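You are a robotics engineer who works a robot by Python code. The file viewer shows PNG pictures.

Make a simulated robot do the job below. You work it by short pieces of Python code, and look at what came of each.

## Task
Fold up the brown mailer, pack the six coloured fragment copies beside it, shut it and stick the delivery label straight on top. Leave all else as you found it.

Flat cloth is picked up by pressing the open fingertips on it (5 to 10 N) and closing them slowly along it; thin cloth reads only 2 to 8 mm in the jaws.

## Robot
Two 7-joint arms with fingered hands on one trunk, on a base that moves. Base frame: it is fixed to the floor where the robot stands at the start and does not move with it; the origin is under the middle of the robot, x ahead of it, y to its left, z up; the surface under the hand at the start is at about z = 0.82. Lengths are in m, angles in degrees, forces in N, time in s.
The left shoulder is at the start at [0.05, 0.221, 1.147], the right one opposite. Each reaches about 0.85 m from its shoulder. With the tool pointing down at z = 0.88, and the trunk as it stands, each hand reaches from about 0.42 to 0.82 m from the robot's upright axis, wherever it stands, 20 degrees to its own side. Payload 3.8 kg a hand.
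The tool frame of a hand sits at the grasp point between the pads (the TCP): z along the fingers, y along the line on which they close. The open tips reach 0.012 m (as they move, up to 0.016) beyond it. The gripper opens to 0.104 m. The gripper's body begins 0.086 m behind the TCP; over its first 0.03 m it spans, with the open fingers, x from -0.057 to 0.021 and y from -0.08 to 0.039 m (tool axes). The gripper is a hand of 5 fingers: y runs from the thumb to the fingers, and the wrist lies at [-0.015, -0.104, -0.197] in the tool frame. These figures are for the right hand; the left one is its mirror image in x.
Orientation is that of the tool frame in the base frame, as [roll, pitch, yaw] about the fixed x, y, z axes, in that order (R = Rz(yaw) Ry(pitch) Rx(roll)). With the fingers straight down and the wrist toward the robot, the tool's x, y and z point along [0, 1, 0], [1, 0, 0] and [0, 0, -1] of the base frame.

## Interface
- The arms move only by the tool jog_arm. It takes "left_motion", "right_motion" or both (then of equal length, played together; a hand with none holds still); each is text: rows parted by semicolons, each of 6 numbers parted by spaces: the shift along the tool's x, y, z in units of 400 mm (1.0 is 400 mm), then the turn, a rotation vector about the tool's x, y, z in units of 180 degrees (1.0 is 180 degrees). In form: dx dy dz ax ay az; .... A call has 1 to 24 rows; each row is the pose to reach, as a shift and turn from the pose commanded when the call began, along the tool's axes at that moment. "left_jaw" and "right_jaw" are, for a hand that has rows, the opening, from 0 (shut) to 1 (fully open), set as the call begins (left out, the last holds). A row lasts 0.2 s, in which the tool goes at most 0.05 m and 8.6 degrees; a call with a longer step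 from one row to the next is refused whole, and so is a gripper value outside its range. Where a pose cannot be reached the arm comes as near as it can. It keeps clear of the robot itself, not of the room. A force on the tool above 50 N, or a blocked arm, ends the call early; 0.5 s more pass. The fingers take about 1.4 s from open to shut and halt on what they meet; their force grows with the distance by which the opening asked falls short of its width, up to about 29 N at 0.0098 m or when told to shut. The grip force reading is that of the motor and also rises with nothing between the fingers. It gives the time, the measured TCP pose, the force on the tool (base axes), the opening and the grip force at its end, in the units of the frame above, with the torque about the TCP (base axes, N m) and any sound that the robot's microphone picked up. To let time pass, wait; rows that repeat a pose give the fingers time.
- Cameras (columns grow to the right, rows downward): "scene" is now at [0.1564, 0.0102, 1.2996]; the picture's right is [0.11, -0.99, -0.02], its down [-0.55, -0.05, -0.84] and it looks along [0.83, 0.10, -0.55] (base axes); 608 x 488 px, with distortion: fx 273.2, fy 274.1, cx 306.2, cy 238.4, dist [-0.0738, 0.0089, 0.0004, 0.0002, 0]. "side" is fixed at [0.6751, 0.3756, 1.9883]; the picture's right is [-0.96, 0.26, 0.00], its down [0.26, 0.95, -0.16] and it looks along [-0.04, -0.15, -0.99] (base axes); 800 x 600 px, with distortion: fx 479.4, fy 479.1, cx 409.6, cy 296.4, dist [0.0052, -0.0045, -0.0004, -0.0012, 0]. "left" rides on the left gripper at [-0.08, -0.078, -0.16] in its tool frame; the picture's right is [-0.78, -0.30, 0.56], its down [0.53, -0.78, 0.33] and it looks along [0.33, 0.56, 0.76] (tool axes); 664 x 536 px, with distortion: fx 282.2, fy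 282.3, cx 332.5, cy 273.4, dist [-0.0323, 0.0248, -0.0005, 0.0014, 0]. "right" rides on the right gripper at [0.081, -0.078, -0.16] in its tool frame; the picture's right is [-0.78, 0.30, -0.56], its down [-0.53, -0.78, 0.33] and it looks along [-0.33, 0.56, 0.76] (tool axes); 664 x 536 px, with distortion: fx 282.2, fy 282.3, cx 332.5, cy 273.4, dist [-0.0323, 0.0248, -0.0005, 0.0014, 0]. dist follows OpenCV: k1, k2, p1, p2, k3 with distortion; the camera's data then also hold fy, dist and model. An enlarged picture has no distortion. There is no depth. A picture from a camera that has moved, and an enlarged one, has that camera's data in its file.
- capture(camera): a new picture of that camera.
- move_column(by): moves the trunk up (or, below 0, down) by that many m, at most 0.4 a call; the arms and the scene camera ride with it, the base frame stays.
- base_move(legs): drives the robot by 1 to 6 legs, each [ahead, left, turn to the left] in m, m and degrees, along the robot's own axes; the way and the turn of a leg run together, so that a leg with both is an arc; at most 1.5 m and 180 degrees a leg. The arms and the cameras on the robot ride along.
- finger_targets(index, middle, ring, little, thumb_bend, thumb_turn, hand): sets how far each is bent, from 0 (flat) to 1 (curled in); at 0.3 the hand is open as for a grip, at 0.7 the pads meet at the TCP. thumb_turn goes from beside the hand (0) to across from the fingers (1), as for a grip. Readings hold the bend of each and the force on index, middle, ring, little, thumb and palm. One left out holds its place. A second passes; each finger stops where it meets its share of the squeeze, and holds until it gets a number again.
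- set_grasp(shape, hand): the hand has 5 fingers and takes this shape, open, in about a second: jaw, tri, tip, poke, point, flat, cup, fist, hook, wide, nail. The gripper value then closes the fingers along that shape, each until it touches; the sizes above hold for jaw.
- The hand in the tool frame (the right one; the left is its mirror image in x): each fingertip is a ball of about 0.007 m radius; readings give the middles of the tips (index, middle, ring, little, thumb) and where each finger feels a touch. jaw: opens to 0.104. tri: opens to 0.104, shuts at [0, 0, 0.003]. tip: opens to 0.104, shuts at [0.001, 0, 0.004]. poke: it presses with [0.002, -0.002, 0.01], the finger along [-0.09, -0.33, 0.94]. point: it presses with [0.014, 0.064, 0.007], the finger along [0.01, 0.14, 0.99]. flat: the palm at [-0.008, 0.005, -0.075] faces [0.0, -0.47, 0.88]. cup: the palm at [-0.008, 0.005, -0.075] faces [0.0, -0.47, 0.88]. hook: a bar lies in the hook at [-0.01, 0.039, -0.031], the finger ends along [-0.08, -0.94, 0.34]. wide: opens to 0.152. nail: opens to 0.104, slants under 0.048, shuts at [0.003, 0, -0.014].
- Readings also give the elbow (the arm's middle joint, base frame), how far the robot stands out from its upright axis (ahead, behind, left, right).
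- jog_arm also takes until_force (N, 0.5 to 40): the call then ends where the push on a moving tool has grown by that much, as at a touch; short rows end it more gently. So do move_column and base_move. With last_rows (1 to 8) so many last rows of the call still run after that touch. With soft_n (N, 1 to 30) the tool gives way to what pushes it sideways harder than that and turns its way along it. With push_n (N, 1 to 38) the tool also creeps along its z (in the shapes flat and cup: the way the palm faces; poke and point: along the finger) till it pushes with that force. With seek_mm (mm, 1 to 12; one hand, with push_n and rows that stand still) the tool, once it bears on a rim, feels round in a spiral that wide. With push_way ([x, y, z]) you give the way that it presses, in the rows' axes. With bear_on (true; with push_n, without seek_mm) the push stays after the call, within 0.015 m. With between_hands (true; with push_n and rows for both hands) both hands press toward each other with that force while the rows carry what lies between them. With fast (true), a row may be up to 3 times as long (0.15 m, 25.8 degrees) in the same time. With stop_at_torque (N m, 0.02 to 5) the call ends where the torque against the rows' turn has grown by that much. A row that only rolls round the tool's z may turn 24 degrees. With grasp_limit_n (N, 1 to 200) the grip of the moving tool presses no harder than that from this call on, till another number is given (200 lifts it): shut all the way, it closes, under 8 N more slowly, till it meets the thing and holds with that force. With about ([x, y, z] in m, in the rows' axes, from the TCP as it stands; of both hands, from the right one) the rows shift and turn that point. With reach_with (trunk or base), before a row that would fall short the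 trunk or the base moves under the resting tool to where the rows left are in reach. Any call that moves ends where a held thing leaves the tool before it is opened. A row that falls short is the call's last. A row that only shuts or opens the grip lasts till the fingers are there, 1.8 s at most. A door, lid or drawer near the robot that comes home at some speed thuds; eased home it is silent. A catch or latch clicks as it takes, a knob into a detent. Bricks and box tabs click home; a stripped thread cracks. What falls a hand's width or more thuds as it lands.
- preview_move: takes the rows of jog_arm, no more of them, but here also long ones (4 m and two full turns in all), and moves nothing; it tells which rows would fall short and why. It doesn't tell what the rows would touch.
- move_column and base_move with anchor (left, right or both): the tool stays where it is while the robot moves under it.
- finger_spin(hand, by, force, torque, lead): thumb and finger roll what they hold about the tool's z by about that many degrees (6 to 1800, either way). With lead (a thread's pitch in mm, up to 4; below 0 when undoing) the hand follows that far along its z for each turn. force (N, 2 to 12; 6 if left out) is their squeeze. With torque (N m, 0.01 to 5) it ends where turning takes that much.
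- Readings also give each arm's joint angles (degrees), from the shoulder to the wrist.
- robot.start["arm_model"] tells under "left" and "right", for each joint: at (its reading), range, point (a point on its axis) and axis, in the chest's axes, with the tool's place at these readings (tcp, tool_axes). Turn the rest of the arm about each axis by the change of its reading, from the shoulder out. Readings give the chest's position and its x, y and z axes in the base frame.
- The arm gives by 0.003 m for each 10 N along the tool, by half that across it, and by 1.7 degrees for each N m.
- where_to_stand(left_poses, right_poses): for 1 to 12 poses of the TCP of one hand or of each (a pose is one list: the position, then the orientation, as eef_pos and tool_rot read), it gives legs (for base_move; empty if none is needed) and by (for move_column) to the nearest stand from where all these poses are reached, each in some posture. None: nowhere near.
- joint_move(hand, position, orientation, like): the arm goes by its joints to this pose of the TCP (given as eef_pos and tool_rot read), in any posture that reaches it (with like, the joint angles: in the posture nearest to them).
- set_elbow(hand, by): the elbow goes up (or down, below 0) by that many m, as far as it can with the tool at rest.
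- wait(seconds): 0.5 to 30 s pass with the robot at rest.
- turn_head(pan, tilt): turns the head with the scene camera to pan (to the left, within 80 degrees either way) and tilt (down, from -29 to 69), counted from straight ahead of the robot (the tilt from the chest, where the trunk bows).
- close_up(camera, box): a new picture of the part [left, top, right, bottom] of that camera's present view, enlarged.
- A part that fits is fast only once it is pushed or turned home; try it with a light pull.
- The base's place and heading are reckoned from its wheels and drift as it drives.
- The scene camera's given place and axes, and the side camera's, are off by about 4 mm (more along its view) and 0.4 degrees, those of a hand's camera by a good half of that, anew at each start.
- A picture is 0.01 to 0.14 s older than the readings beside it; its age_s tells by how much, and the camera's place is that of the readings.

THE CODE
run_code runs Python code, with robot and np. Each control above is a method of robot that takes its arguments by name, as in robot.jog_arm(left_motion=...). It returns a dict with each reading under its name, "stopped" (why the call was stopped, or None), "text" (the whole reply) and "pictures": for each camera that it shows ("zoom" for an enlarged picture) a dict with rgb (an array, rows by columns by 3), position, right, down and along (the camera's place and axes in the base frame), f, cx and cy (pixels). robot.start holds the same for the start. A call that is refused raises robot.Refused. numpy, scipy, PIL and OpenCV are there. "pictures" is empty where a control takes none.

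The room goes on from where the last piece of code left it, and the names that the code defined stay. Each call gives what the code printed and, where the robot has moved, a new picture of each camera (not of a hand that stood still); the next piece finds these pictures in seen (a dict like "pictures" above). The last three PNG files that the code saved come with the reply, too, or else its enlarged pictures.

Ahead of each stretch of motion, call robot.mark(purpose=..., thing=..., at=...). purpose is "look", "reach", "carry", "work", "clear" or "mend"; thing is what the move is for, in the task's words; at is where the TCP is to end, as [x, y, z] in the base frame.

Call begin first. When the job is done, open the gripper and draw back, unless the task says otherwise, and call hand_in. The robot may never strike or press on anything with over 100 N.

Request:
begin()

```text
The code runs in /workdir/runs/start0.
time_s: 0.0
left_eef_pos: [0.5075, 0.2645, 1.0793]
left_tool_rot: [180.0, 0.0, 90.1]
left_wrist_force: [-0.6, 0.1, 0.4]
left_wrist_torque: [0.01, 0.02, 0.01]
left_width: 0.1035
left_grasp_force: 0.0
left_shape: jaw
left_bend: [0.3, 0.3, 0.3, 0.3, 0.3, 0.97]
left_finger forces: [0.0, 0.0, 0.0, 0.0, 0.1, 0.0]
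left_fingertips: [[-0.0062, 0.0585, 0.0034], [0.0113, 0.0591, 0.0035], [0.0287, 0.0596, -0.0006], [0.0423, 0.0572, -0.0186], [0.0004, -0.0587, 0.0026]]
left_joint angles: [56.2, 36.6, -9.8, 115.6, 42.2, -115.0, 24.9]
left_elbow: [0.2478, 0.392, 1.0115]
right_eef_pos: [0.4769, -0.1454, 1.011]
right_tool_rot: [180.0, 0.0, 90.0]
right_wrist_force: [0.6, 0.0, 0.1]
right_wrist_torque: [0.02, -0.03, 0.0]
right_width: 0.1035
right_grasp_force: 0.1
right_shape: jaw
right_bend: [0.3, 0.3, 0.3, 0.3, 0.3, 0.97]
right_finger forces: [0.0, 0.0, 0.0, 0.0, 0.0, 0.0]
right_fingertips: [[0.0062, 0.0583, 0.0026], [-0.0109, 0.0593, 0.0039], [-0.0281, 0.0586, 0.0003], [-0.0425, 0.0566, -0.0195], [-0.0001, -0.0588, 0.0018]]
right_joint angles: [50.2, 28.3, -25.5, 126.6, 30.8, -115.0, 40.4]
right_elbow: [0.2459, -0.3475, 0.9698]
trunk travel left (down, up): [-0.225, 0.231]
robot x, y, heading: [-0.0009, 0.0038, 0.1]
stands out: [0.585, 0.316, 0.467, 0.419]
chest position: [0.0112, -0.0006, 1.1525]
chest axes: [[0.99, 0.0, -0.1411], [0.0, 1.0, 0.0], [0.1411, 0.0, 0.99]]
head pan, tilt: [6.2, 25.3]
at 0 s; pictures: scene, right, left, side
```

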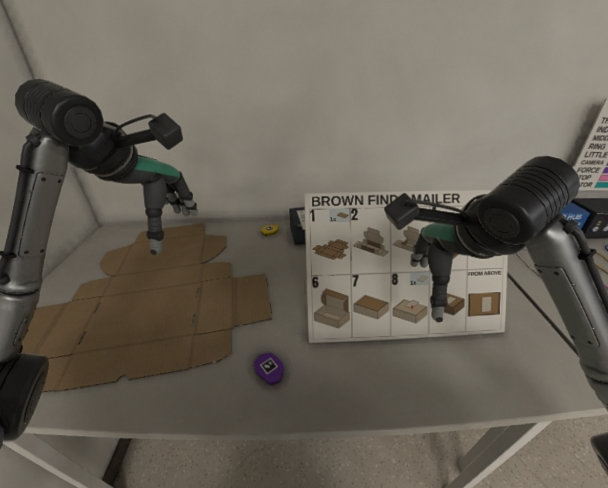

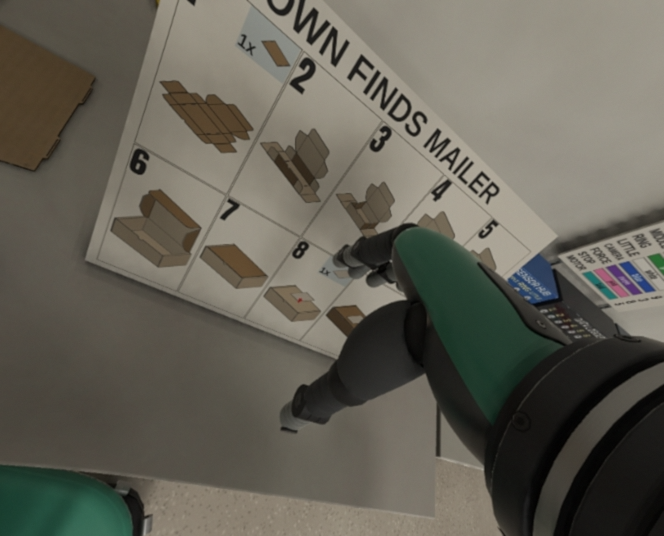

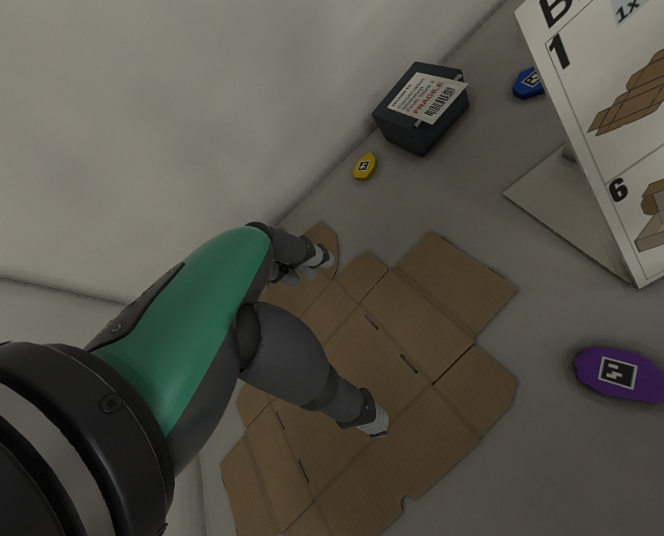

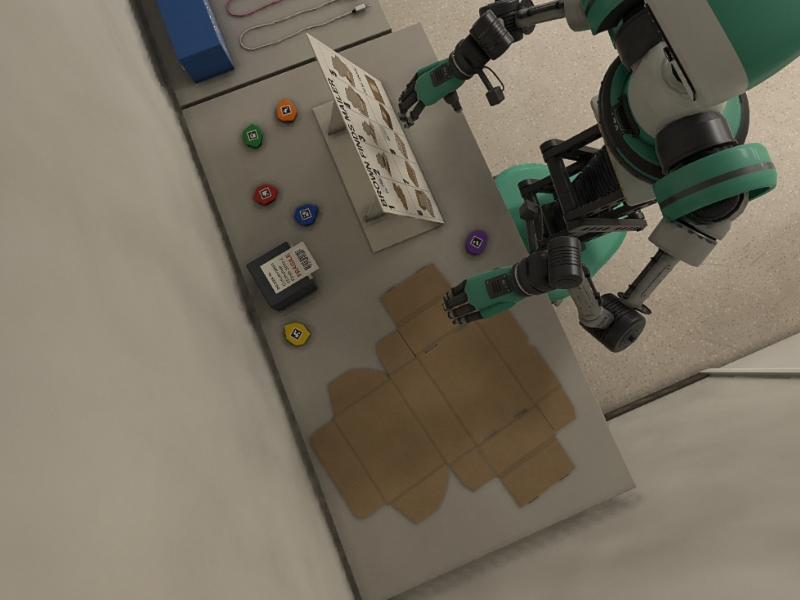

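```python
import cv2, json
from PIL import Image
print(robot.start.keys())
print(robot.start['arm_model'])
for k,v in robot.start['pictures'].items():
    print(k,{kk:vv for kk,vv in v.items() if kk!='rgb'})
def save(p,name):
    Image.fromarray(np.asarray(p['rgb']).astype('uint8')).save(name)
r=robot.close_up(camera='scene',box=[300,185,510,350]); save(r['pictures']['zoom'],'a.png')
r=robot.close_up(camera='right',box=[80,0,560,360]); save(r['pictures']['zoom'],'b.png')
r=robot.close_up(camera='side',box=[290,240,610,540]); save(r['pictures']['zoom'],'c.png')
print({kk:vv for kk,vv in r['pictures']['zoom'].items() if kk!='rgb'}, r['pictures']['zoom']['rgb'].shape)
```

```text
dict_keys(['stopped', 'text', 'time_s', 'left_eef_pos', 'left_tool_rot', 'left_wrist_force', 'left_wrist_torque', 'left_width', 'left_grasp_force', 'left_shape', 'left_bend', 'left_finger forces', 'left_fingertips', 'left_joint angles', 'left_elbow', 'right_eef_pos', 'right_tool_rot', 'right_wrist_force', 'right_wrist_torque', 'right_width', 'right_grasp_force', 'right_shape', 'right_bend', 'right_finger forces', 'right_fingertips', 'right_joint angles', 'right_elbow', 'trunk travel left (down, up)', 'robot x, y, heading', 'stands out', 'chest position', 'chest axes', 'head pan, tilt', 'pictures', 'arm_model'])
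{'left': {'at': [56.21, 36.57, -9.84, 115.62, 42.21, -114.99, 24.89], 'range': [[-66.0, 170.0], [-23.0, 147.0], [-147.0, 147.0], [2.0, 144.0], [-164.0, 164.0], [-115.0, 115.0], [-172.0, 172.0]], 'point': [[0.0397, 0.152, 0.0002], [0.0397, 0.2211, 0.0002], [0.0982, 0.2733, -0.0389], [0.2533, 0.391, -0.1076], [0.3088, 0.3651, -0.0173], [0.3716, 0.28, 0.179], [0.4105, 0.28, 0.1402]], 'axis': [[0.0, -1.0, 0.0], [0.5559, 0.0, 0.8313], [-0.6676, -0.5958, 0.4464], [0.393, -0.7913, -0.4684], [-0.2815, 0.3814, -0.8805], [-0.297, -0.9072, -0.298], [-0.7081, -0.0001, 0.7061]], 'slides': [False, False, False, False, False, False, False], 'tcp': [0.5027, 0.2651, -0.0016], 'tool_axes': [[-0.0002, 1.0, -0.0001], [0.9901, 0.0002, 0.1406], [0.1406, 0.0, -0.9901]]}, 'right': {'at': [50.16, 28.3, -25.54, 126.55, 30.8, -115.01, 40.39], 'range': [[-66.0, 170.0], [-23.0, 147.0], [-147.0, 147.0], [2.0, 144.0], [-164.0, 164.0], [-115.0, 115.0], [-172.0, 172.0]], 'point': [[0.0397, -0.1521, 0.0002], [0.0397, -0.2211, 0.0002], [0.0989, -0.2627, -0.0492], [0.2589, -0.3483, -0.1478], [0.3076, -0.2913, -0.0687], [0.3494, -0.1603, 0.1069], [0.3884, -0.1603, 0.0681]], 'axis': [[0.0, -1.0, 0.0], [-0.6405, 0.0, -0.768], [0.6762, -0.4741, -0.564], [-0.0524, -0.7945, 0.605], [0.1876, 0.5872, 0.7874], [0.4573, -0.7617, 0.4591], [0.7085, 0.0, -0.7058]], 'slides': [False, False, False, False, False, False, False], 'tcp': [0.4806, -0.1453, -0.0736], 'tool_axes': [[0.0001, 1.0, 0.0], [0.99, -0.0001, 0.1411], [0.1411, 0.0, -0.99]]}}
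scene {'position': array([0.1564, 0.0102, 1.2996]), 'right': array([ 0.1069, -0.9942, -0.0152]), 'down': array([-0.5482, -0.0462, -0.8351]), 'along': array([ 0.8295,  0.0976, -0.5499]), 'f': 273.2, 'cx': 306.2, 'cy': 238.4, 'fy': 274.1, 'dist': array([-0.0738,  0.0089,  0.0004,  0.0002,  0.    ]), 'model': 'radial', 'age_s': 0.053}
right {'position': array([ 0.4003, -0.0639,  1.1697]), 'right': array([ 0.2972, -0.7751,  0.5576]), 'down': array([-0.7769, -0.5357, -0.3307]), 'along': array([ 0.555 , -0.3349, -0.7614]), 'f': 282.2, 'cx': 332.5, 'cy': 273.4, 'fy': 282.3, 'dist': array([-0.0323,  0.0248, -0.0005,  0.0014,  0.    ]), 'model': 'radial', 'age_s': 0.039}
left {'position': array([0.4308, 0.1837, 1.2403]), 'right': array([-0.2976, -0.7756, -0.5567]), 'down': array([-0.7778,  0.535 , -0.3297]), 'along': array([ 0.5536,  0.3349, -0.7625]), 'f': 282.2, 'cx': 332.5, 'cy': 273.4, 'fy': 282.3, 'dist': array([-0.0323,  0.0248, -0.0005,  0.0014,  0.    ]), 'model': 'radial', 'age_s': 0.026}
side {'position': array([0.6751, 0.3756, 1.9883]), 'right': array([-0.9643,  0.2649,  0.    ]), 'down': array([ 0.2617,  0.9524, -0.1565]), 'along': array([-0.0415, -0.1509, -0.9877]), 'f': 479.4, 'cx': 409.6, 'cy': 296.4, 'fy': 479.1, 'dist': array([ 0.0052, -0.0045, -0.0004, -0.0012,  0.    ]), 'model': 'radial', 'age_s': 0.072}
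{'position': array([0.6751, 0.3756, 1.9883]), 'right': array([-0.9643,  0.2649,  0.    ]), 'down': array([ 0.2617,  0.9524, -0.1565]), 'along': array([-0.0415, -0.1509, -0.9877]), 'f': 960.6, 'cx': 318.5, 'cy': 112.9, 'age_s': 0.072} (602, 800, 3)
at 0 s; pictures: a.png, b.png, c.png
```

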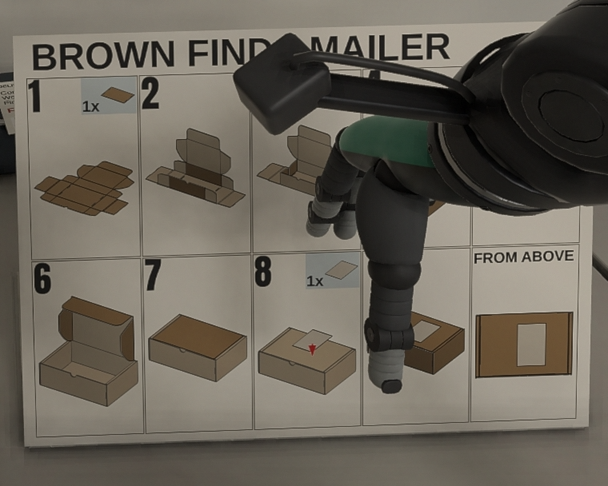

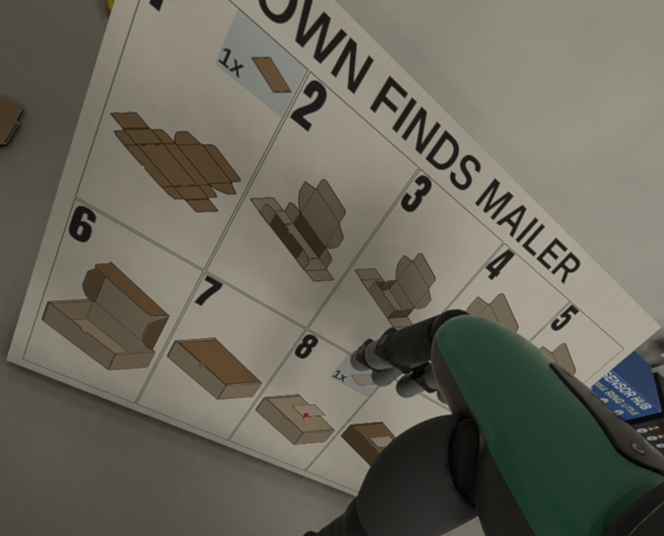

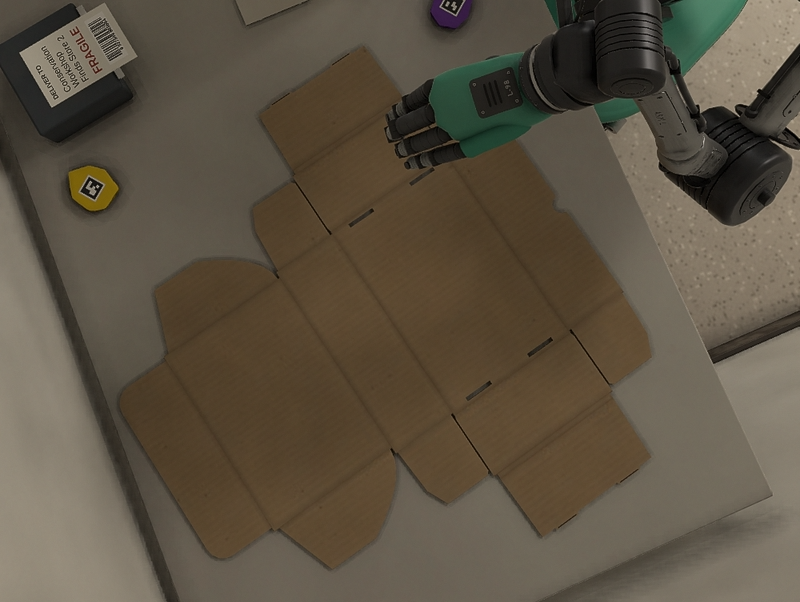

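```python
def zoom(cam,box):
    return robot.close_up(camera=cam,box=box)['pictures']['zoom']
ims=[]
for b in [[150,60,270,160],[240,115,350,210],[315,165,425,245],[390,185,510,285]]:
    ims.append(zoom('right',b)['rgb'])
save({'rgb':np.vstack([np.hstack(ims[:2]),np.hstack(ims[2:])])},'a.png')
ims=[]
for b in [[100,175,220,275],[190,215,290,305],[250,250,350,335],[300,270,400,355]]:
    ims.append(zoom('right',b)['rgb'])
save({'rgb':np.vstack([np.hstack(ims[:2]),np.hstack(ims[2:])])},'b.png')
ims=[]
for b in [[305,205,385,275],[345,205,425,275],[305,270,385,340],[430,265,510,335]]:
    ims.append(zoom('scene',b)['rgb'])
save({'rgb':np.vstack([np.hstack(ims[:2]),np.hstack(ims[2:])])},'c.png')
```

```text
at 0 s; pictures: a.png, b.png, c.png
```

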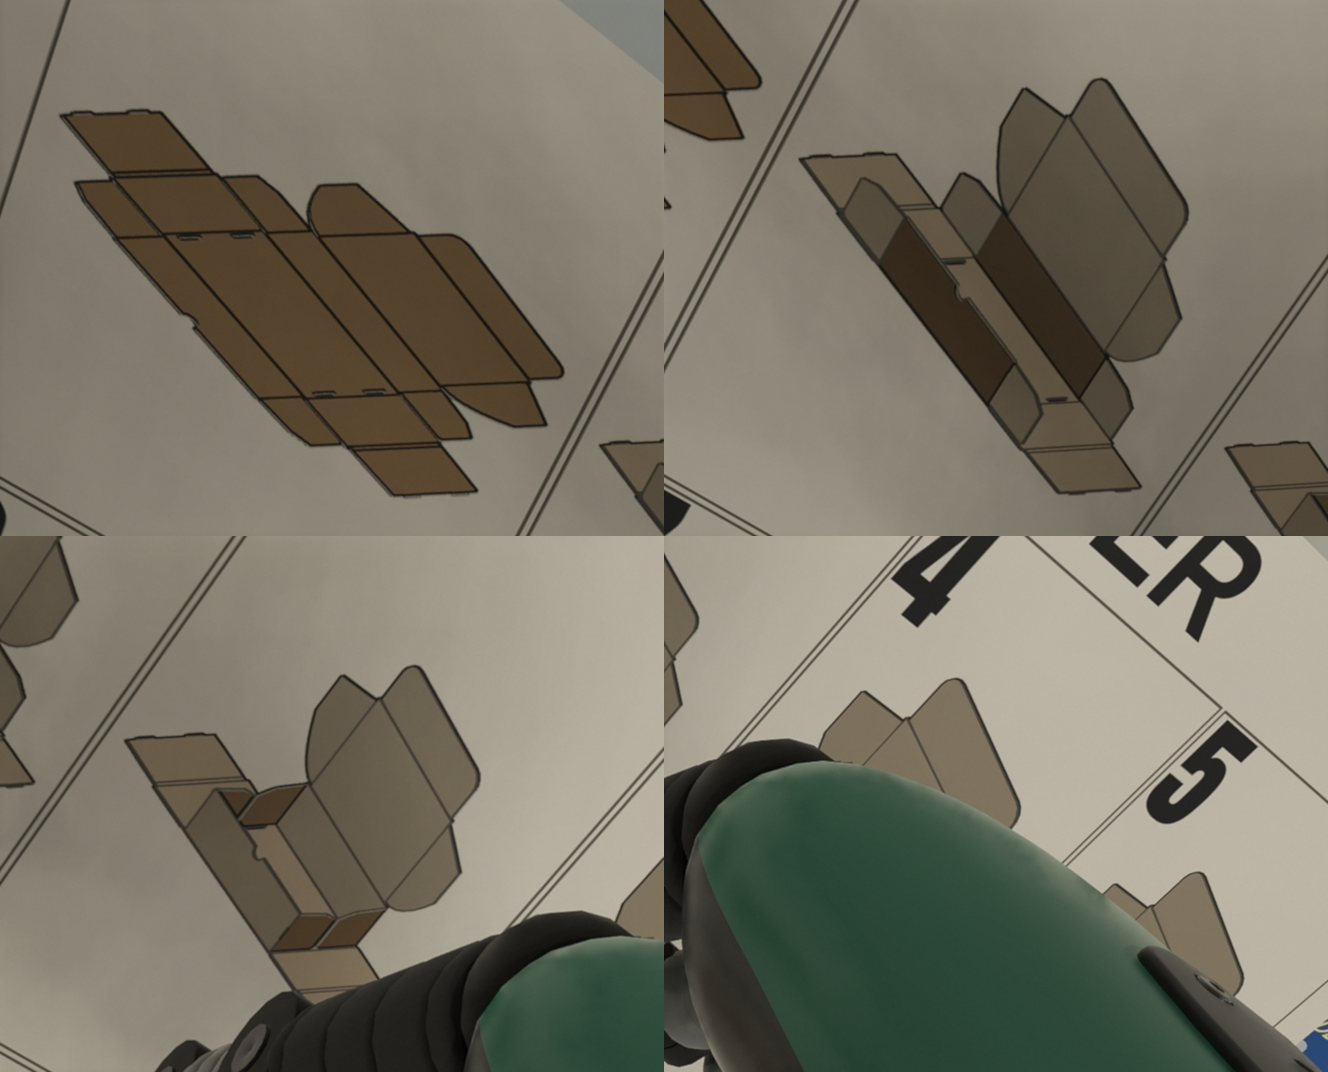

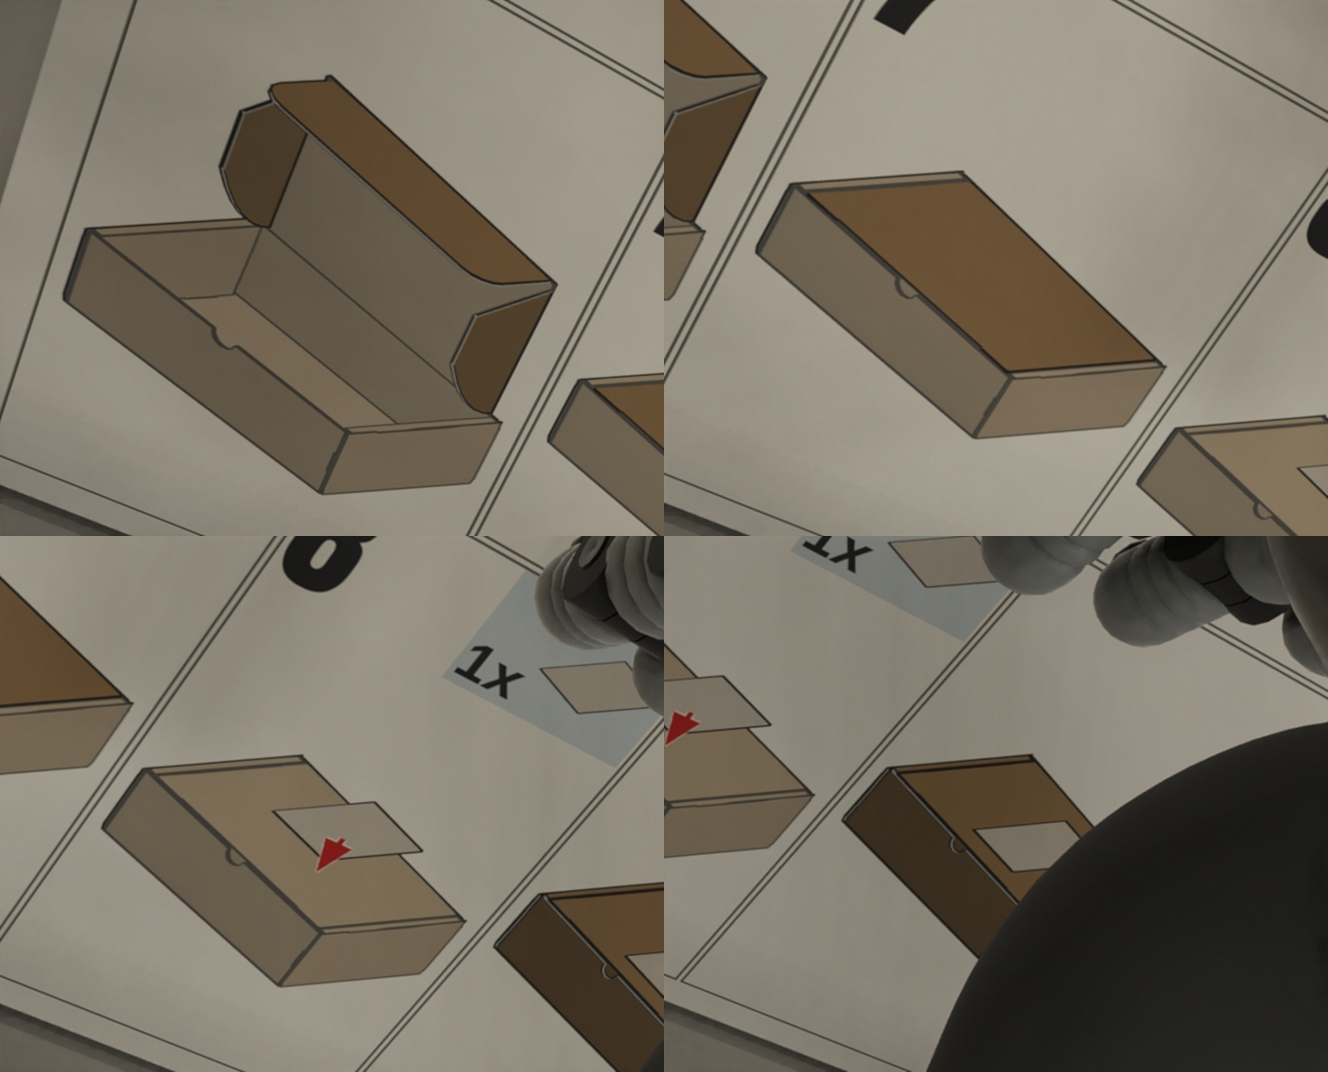

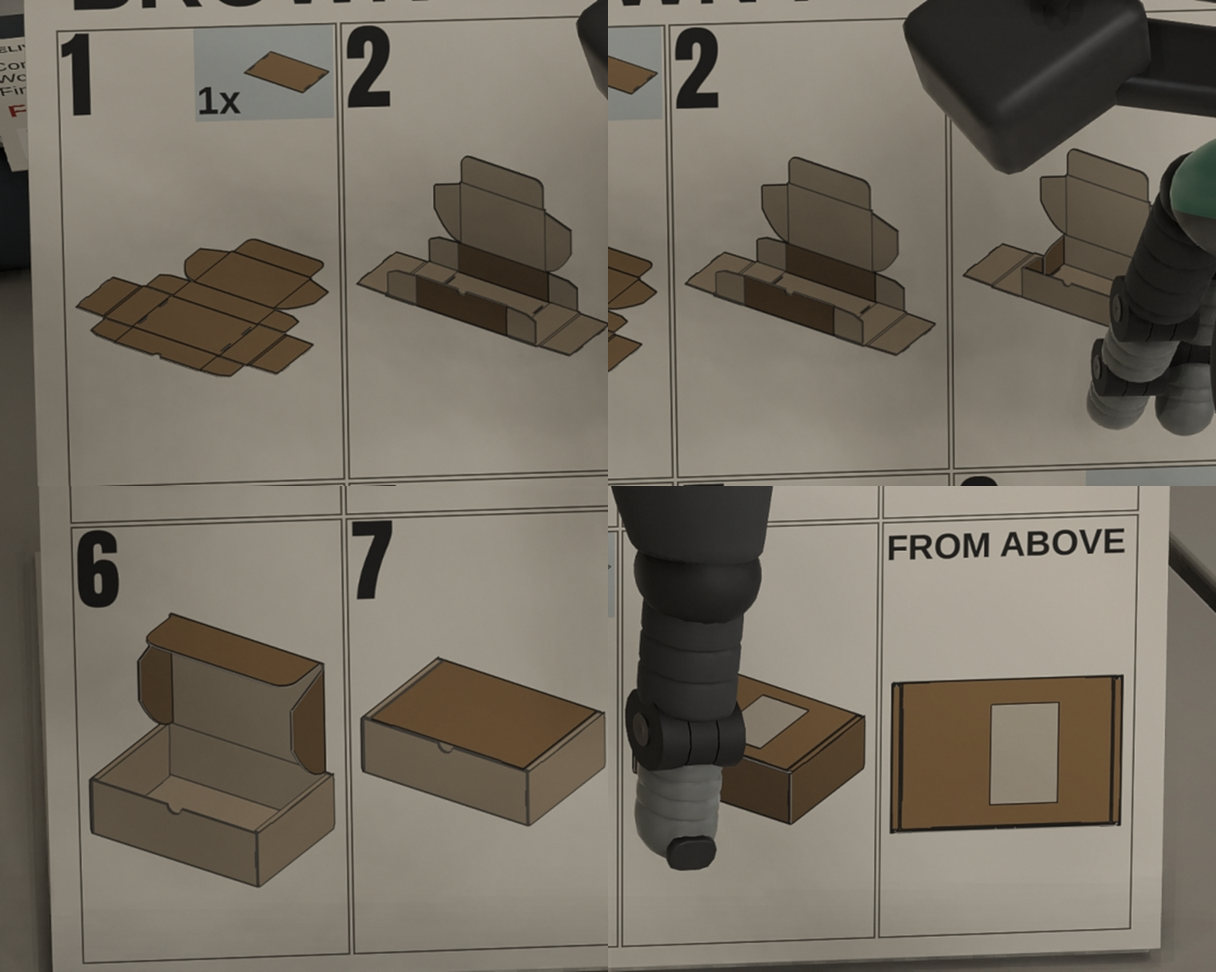

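```python
from scipy.spatial.transform import Rotation as Rot
def camK(p):
    f=p['f']; fy=p.get('fy',f)
    K=np.array([[f,0,p['cx']],[0,fy,p['cy']],[0,0,1.]])
    d=np.array(p.get('dist',np.zeros(5)),float)
    R=np.array([p['right'],p['down'],p['along']],float)
    U,S,Vt=np.linalg.svd(R); R=U@Vt
    return K,d,R,np.array(p['position'],float)
def proj(p,X):
    K,d,R,c=camK(p)
    X=np.atleast_2d(np.array(X,float))
    Y=(X-c)@R.T
    x=Y[:,0]/Y[:,2]; y=Y[:,1]/Y[:,2]
    r2=x*x+y*y
    k=1+d[0]*r2+d[1]*r2**2+d[4]*r2**3
    xd=x*k+2*d[2]*x*y+d[3]*(r2+2*x*x)
    yd=y*k+d[2]*(r2+2*y*y)+2*d[3]*x*y
    out=np.stack([K[0,0]*xd+K[0,2],K[1,1]*yd+K[1,2]],1)
    out[Y[:,2]<0.01]=-1e4
    return out
def ray(p,uv):
    K,d,R,c=camK(p)
    u=cv2.undistortPoints(np.array(uv,float).reshape(-1,1,2),K,d).reshape(-1,2)
    v=np.hstack([u,np.ones((len(u),1))])@R
    return c,v/np.linalg.norm(v,axis=1,keepdims=True)
def onz(p,uv,z):
    c,v=ray(p,uv)
    return c+v*((z-c[2])/v[:,2])[:,None]
def tri(obs):
    A=np.zeros((3,3));b=np.zeros(3);rs=[]
    for p,uv in obs:
        c,v=ray(p,uv);v=v[0];M=np.eye(3)-np.outer(v,v);A+=M;b+=M@c;rs.append((c,M))
    X=np.linalg.solve(A,b)
    return X,[round(float(np.linalg.norm(M@(X-c))),4) for c,M in rs]
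def ortho(p,z,xr,yr,res=0.001,grid=0.05,gain=1.5):
    # picture: up=+x, right=-y
    xs=np.arange(xr[1],xr[0],-res); ys=np.arange(yr[1],yr[0],-res)
    Y,X=np.meshgrid(ys,xs)
    P=np.stack([X.ravel(),Y.ravel(),np.full(X.size,z)],1)
    uv=proj(p,P).astype('float32')
    im=cv2.remap(np.asarray(p['rgb']).astype('uint8'),uv[:,0].reshape(X.shape),uv[:,1].reshape(X.shape),cv2.INTER_CUBIC)
    im=np.clip(im*gain,0,255).astype('uint8').copy()
    if grid:
        for x in np.arange(np.ceil(xr[0]/grid)*grid,xr[1],grid):
            r=int(round((xr[1]-x)/res)); cv2.line(im,(0,r),(12,r),(255,255,0),1); cv2.putText(im,'%.2f'%x,(14,r+4),0,0.4,(255,255,0),1)
            for y in np.arange(np.ceil(yr[0]/grid)*grid,yr[1],grid):
                c=int(round((yr[1]-y)/res)); cv2.circle(im,(c,r),1,(0,255,255),-1)
        for y in np.arange(np.ceil(yr[0]/grid)*grid,yr[1],grid):
            c=int(round((yr[1]-y)/res)); cv2.line(im,(c,0),(c,12),(255,255,0),1); cv2.putText(im,'%.2f'%y,(c-14,24),0,0.4,(255,255,0),1)
    return im
def sv(im,name): Image.fromarray(im).save(name)
S0=robot.start['pictures']
sv(ortho(S0['side'],0.82,(0.15,1.15),(-0.45,0.85)),'a.png')
zs=zoom('side',[290,240,610,540])
sv(ortho(zs,0.823,(0.25,0.95),(0.05,0.75),res=0.0006),'b.png')
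sv(ortho(S0['left'],0.823,(0.25,0.95),(0.05,0.75),res=0.0006),'c.png')
```

```text
at 0 s; pictures: a.png, b.png, c.png
```

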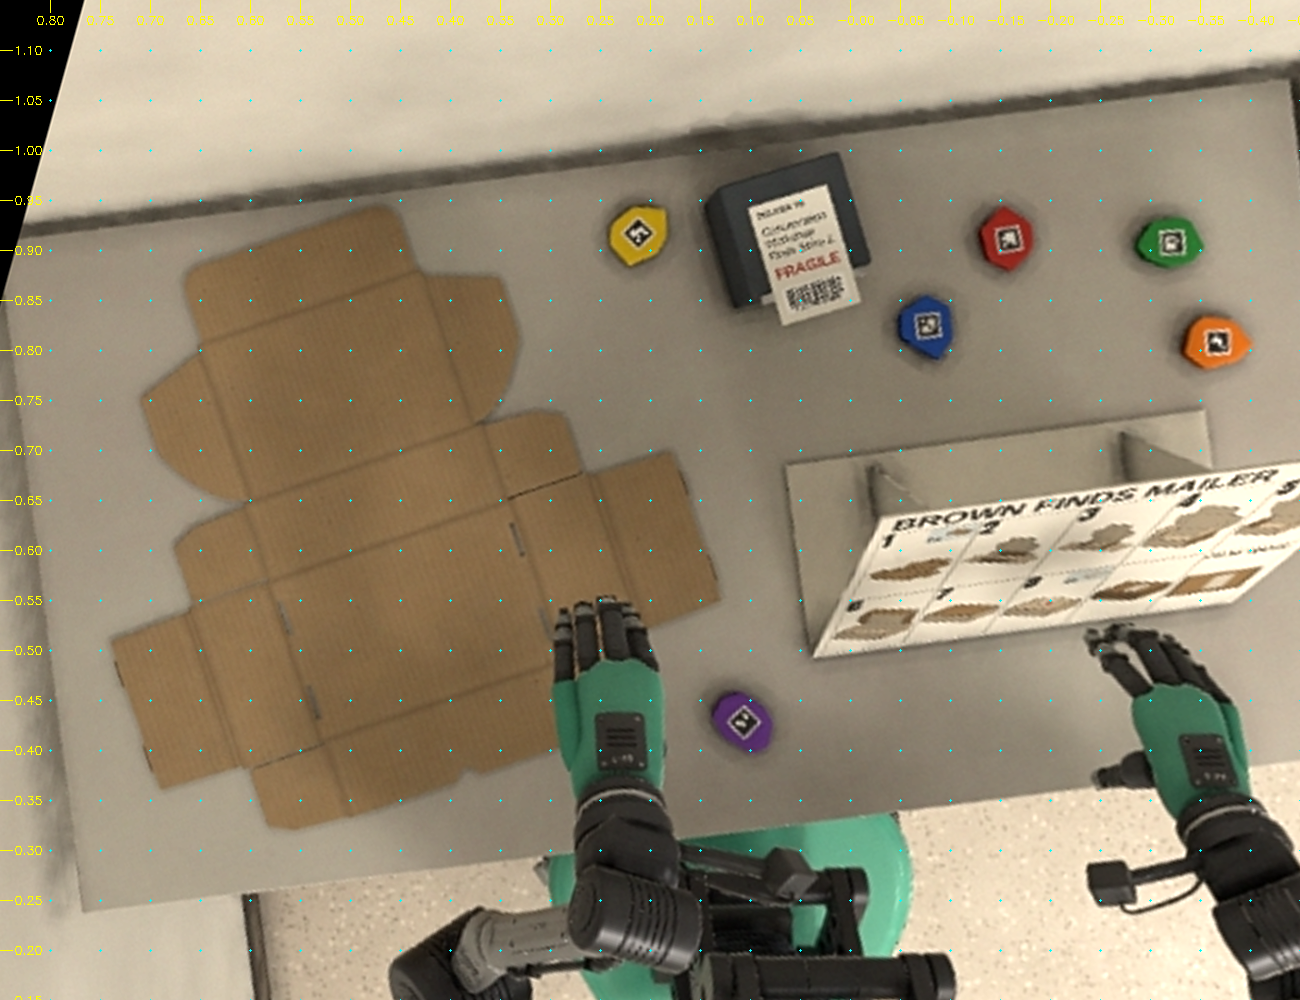

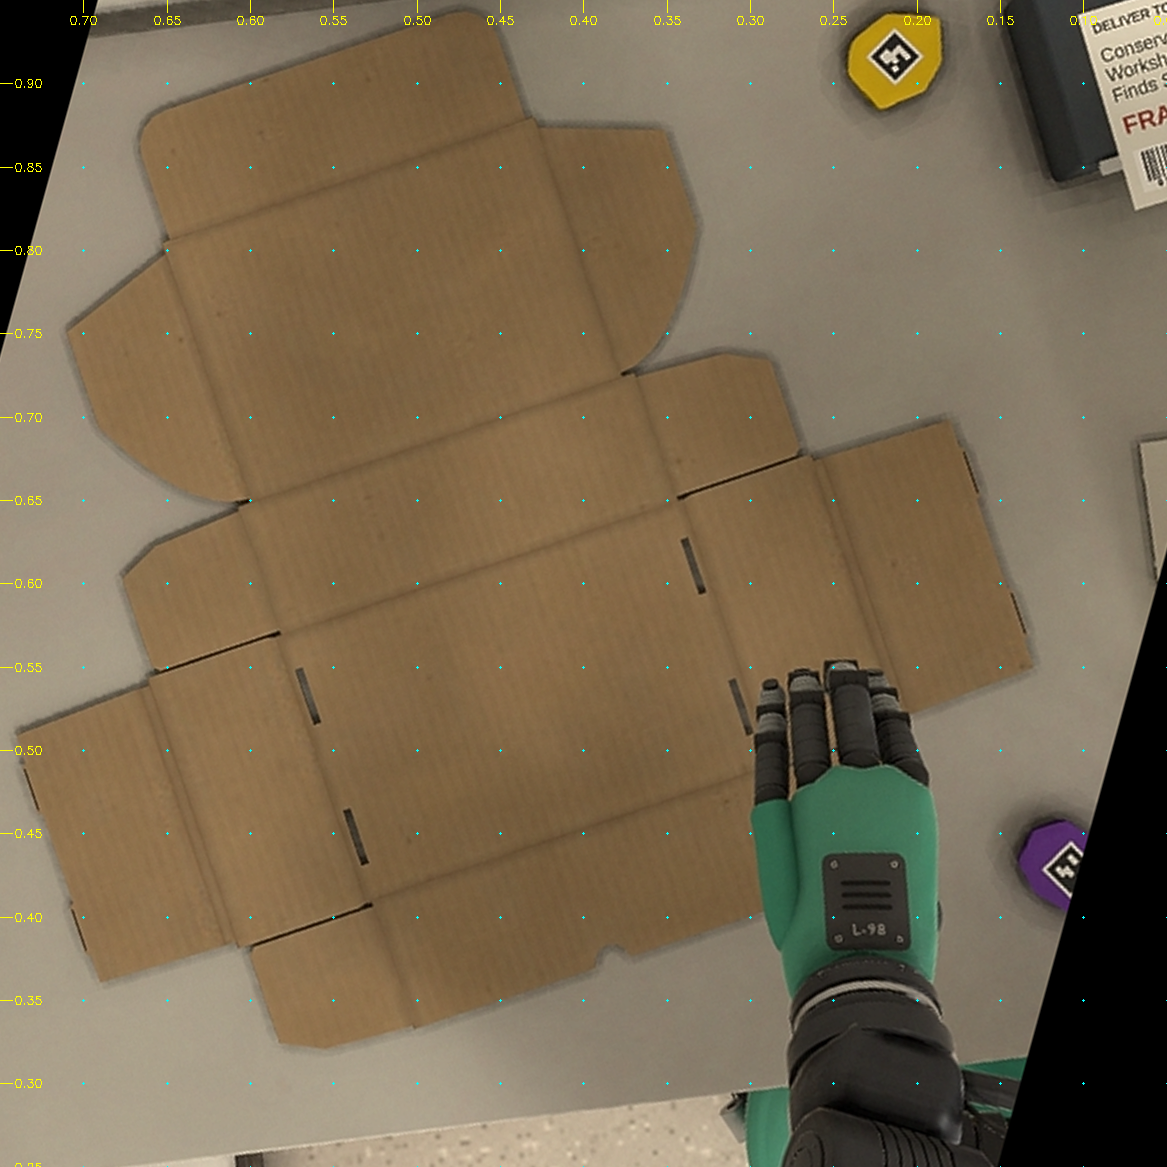

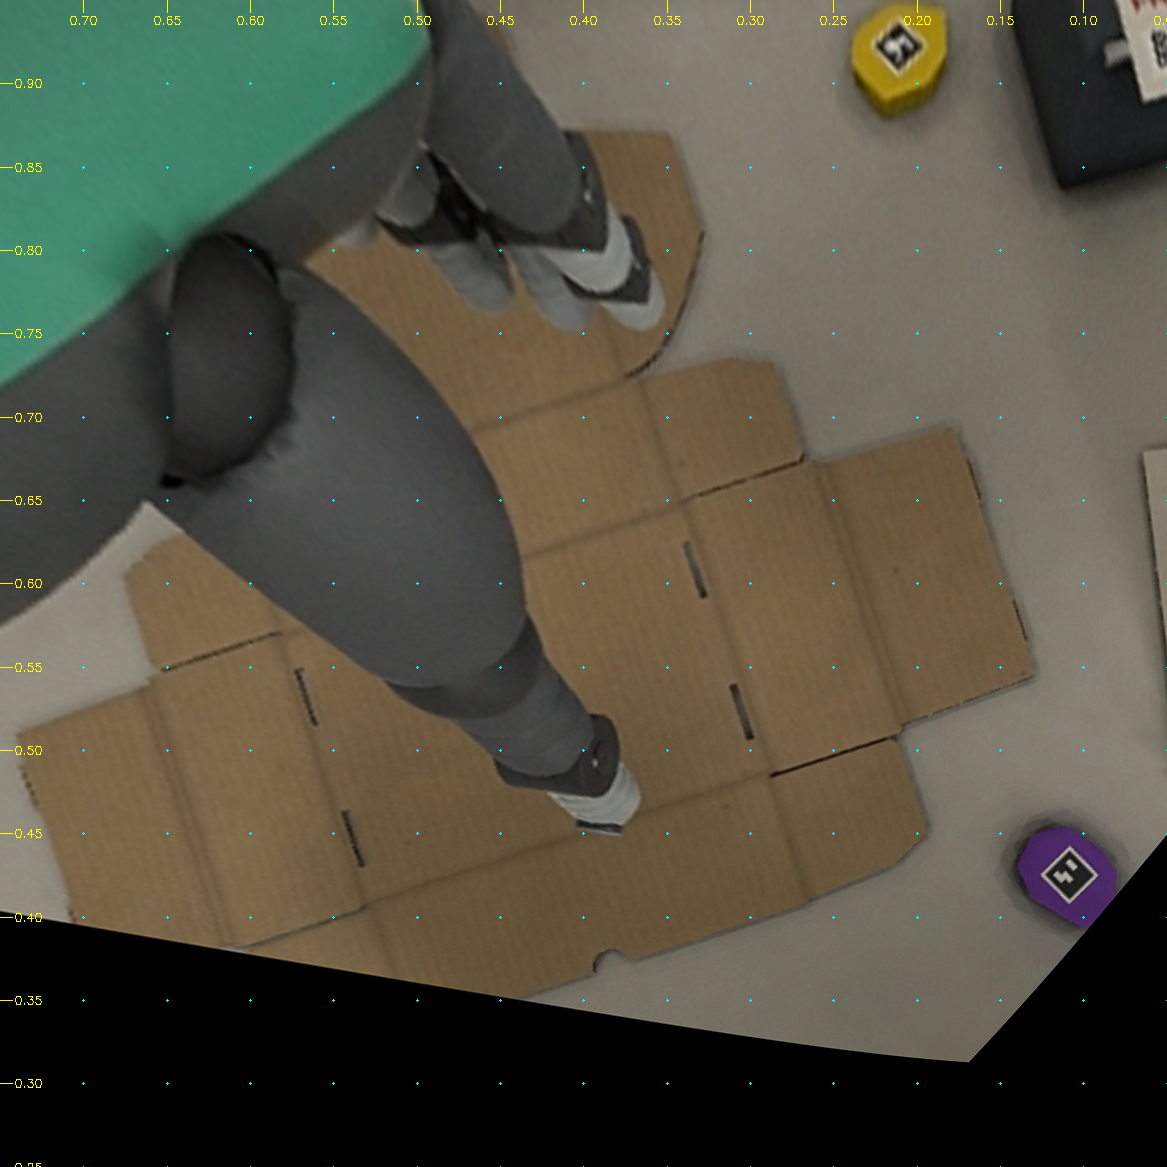

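```python
print('wall-floor',onz(S0['side'],[[610,418],[705,374],[799,335]],0.0))
print('table corners',onz(S0['side'],[[637,487],[420,22],[185,107],[358,599]],0.82))
print('scene floor', onz(S0['scene'],[[128,440],[108,480],[460,487],[20,440]],0.0))
save(zoom('scene',[0,200,300,420]),'a.png')
save(zoom('side',[560,280,800,600]),'b.png')
save(zoom('left',[340,30,560,200]),'c.png')
```

```text
wall-floor [[-5.73449522e-02  7.66160456e-01  2.22044605e-16]
 [-4.90396000e-01  7.03297525e-01  2.22044605e-16]
 [-9.24492392e-01  6.57154913e-01  0.00000000e+00]]
table corners [[ 0.23533331  0.76948148  0.82      ]
 [ 0.39892699 -0.52125777  0.82      ]
 [ 1.06052887 -0.44433245  0.82      ]
 [ 0.9190362   0.82913106  0.82      ]]
scene floor [[ 0.50360909  0.83257766  0.        ]
 [ 0.35929676  0.82792948  0.        ]
 [ 0.48830419 -0.51341766  0.        ]
 [ 0.41909049  1.32200266  0.        ]]
at 0 s; pictures: a.png, b.png, c.png
```

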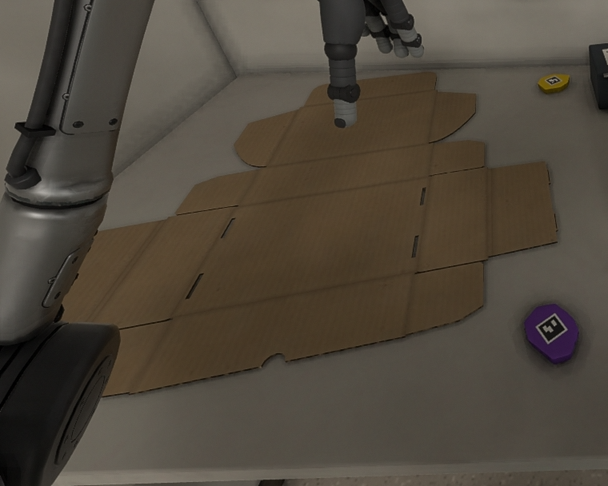

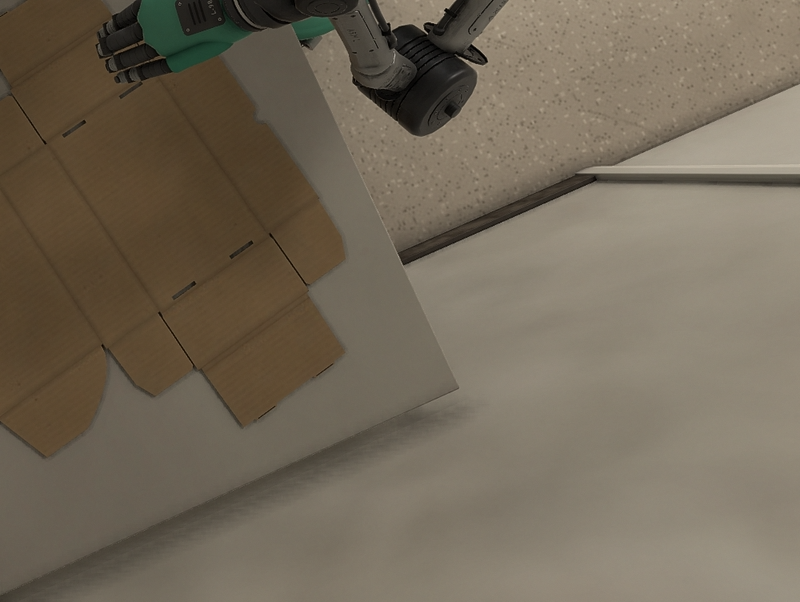

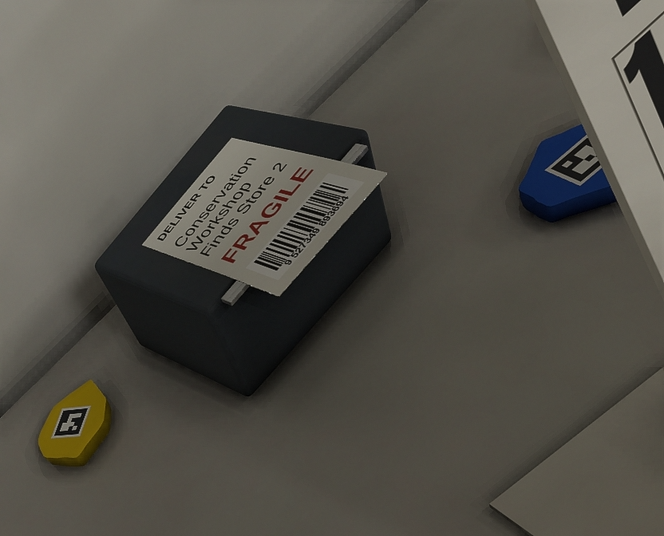

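```python
def frame(o,deg):
    a=np.radians(deg); return np.array([o[0],o[1],0.]),np.array([np.cos(a),np.sin(a),0]),np.array([-np.sin(a),np.cos(a),0])
def orthoB(p,z,o,deg,fr,lr,res=0.0005,grid=0.02,gain=1.6,lab=0.04):
    O,ef,el=frame(o,deg)
    fs=np.arange(fr[1],fr[0],-res); ls=np.arange(lr[1],lr[0],-res)
    L,F=np.meshgrid(ls,fs)
    P=O+F.ravel()[:,None]*ef+L.ravel()[:,None]*el; P[:,2]=z
    uv=proj(p,P).astype('float32')
    im=cv2.remap(np.asarray(p['rgb']).astype('uint8'),uv[:,0].reshape(F.shape),uv[:,1].reshape(F.shape),cv2.INTER_CUBIC)
    im=np.clip(im*gain,0,255).astype('uint8').copy()
    if grid:
        for x in np.arange(np.ceil(fr[0]/grid),fr[1]/grid)*grid:
            r=int(round((fr[1]-x)/res))
            if abs(x/lab-round(x/lab))<1e-6: cv2.putText(im,'%d'%round(x*1000),(2,r+4),0,0.4,(255,255,0),1)
            for y in np.arange(np.ceil(lr[0]/grid),lr[1]/grid)*grid:
                c=int(round((lr[1]-y)/res)); im[max(r-1,0):r+1,max(c-1,0):c+1]=(0,255,255)
        for y in np.arange(np.ceil(lr[0]/lab),lr[1]/lab)*lab:
            c=int(round((lr[1]-y)/res)); cv2.putText(im,'%d'%round(y*1000),(c-12,12),0,0.4,(255,255,0),1)
    return im
def px2w(c,r,xr=(0.25,0.95),yr=(0.05,0.75),res=0.0006): return np.array([xr[1]-r*res,yr[1]-c*res])
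sl=np.array([px2w(308,696),px2w(356,837),px2w(693,566),px2w(741,706)])
o=sl.mean(0); d=(sl[0]+sl[1]-sl[2]-sl[3])/2
ang=np.degrees(np.arctan2(-d[0],d[1])); print(o,ang,np.linalg.norm(d))
B0=(o,ang)
sv(orthoB(zs,0.823,o,ang,(-0.2,0.44),(-0.33,0.33)),'a.png')
zc=zoom('scene',[0,200,300,420])
sv(orthoB(zc,0.823,o,ang,(-0.2,0.44),(-0.33,0.33)),'b.png')
# card corners
print(tri([(S0['side'],[383,213]),(S0['scene'],[305,194])]), tri([(S0['side'],[443,223]),(S0['scene'],[309,343])]))
print(tri([(S0['side'],[307,34]),(S0['right'],[556,235])]))
```

```text
[0.52925 0.4353 ] 18.72465663541067 0.24390959390725073
(array([0.64274812, 0.06557756, 1.08128191]), [0.0028, 0.0028]) (array([0.49432306, 0.04418055, 0.82681105]), [0.0042, 0.0042])
(array([ 0.6968178 , -0.35550825,  1.0804878 ]), [0.001, 0.001])
at 0 s; pictures: a.png, b.png
```

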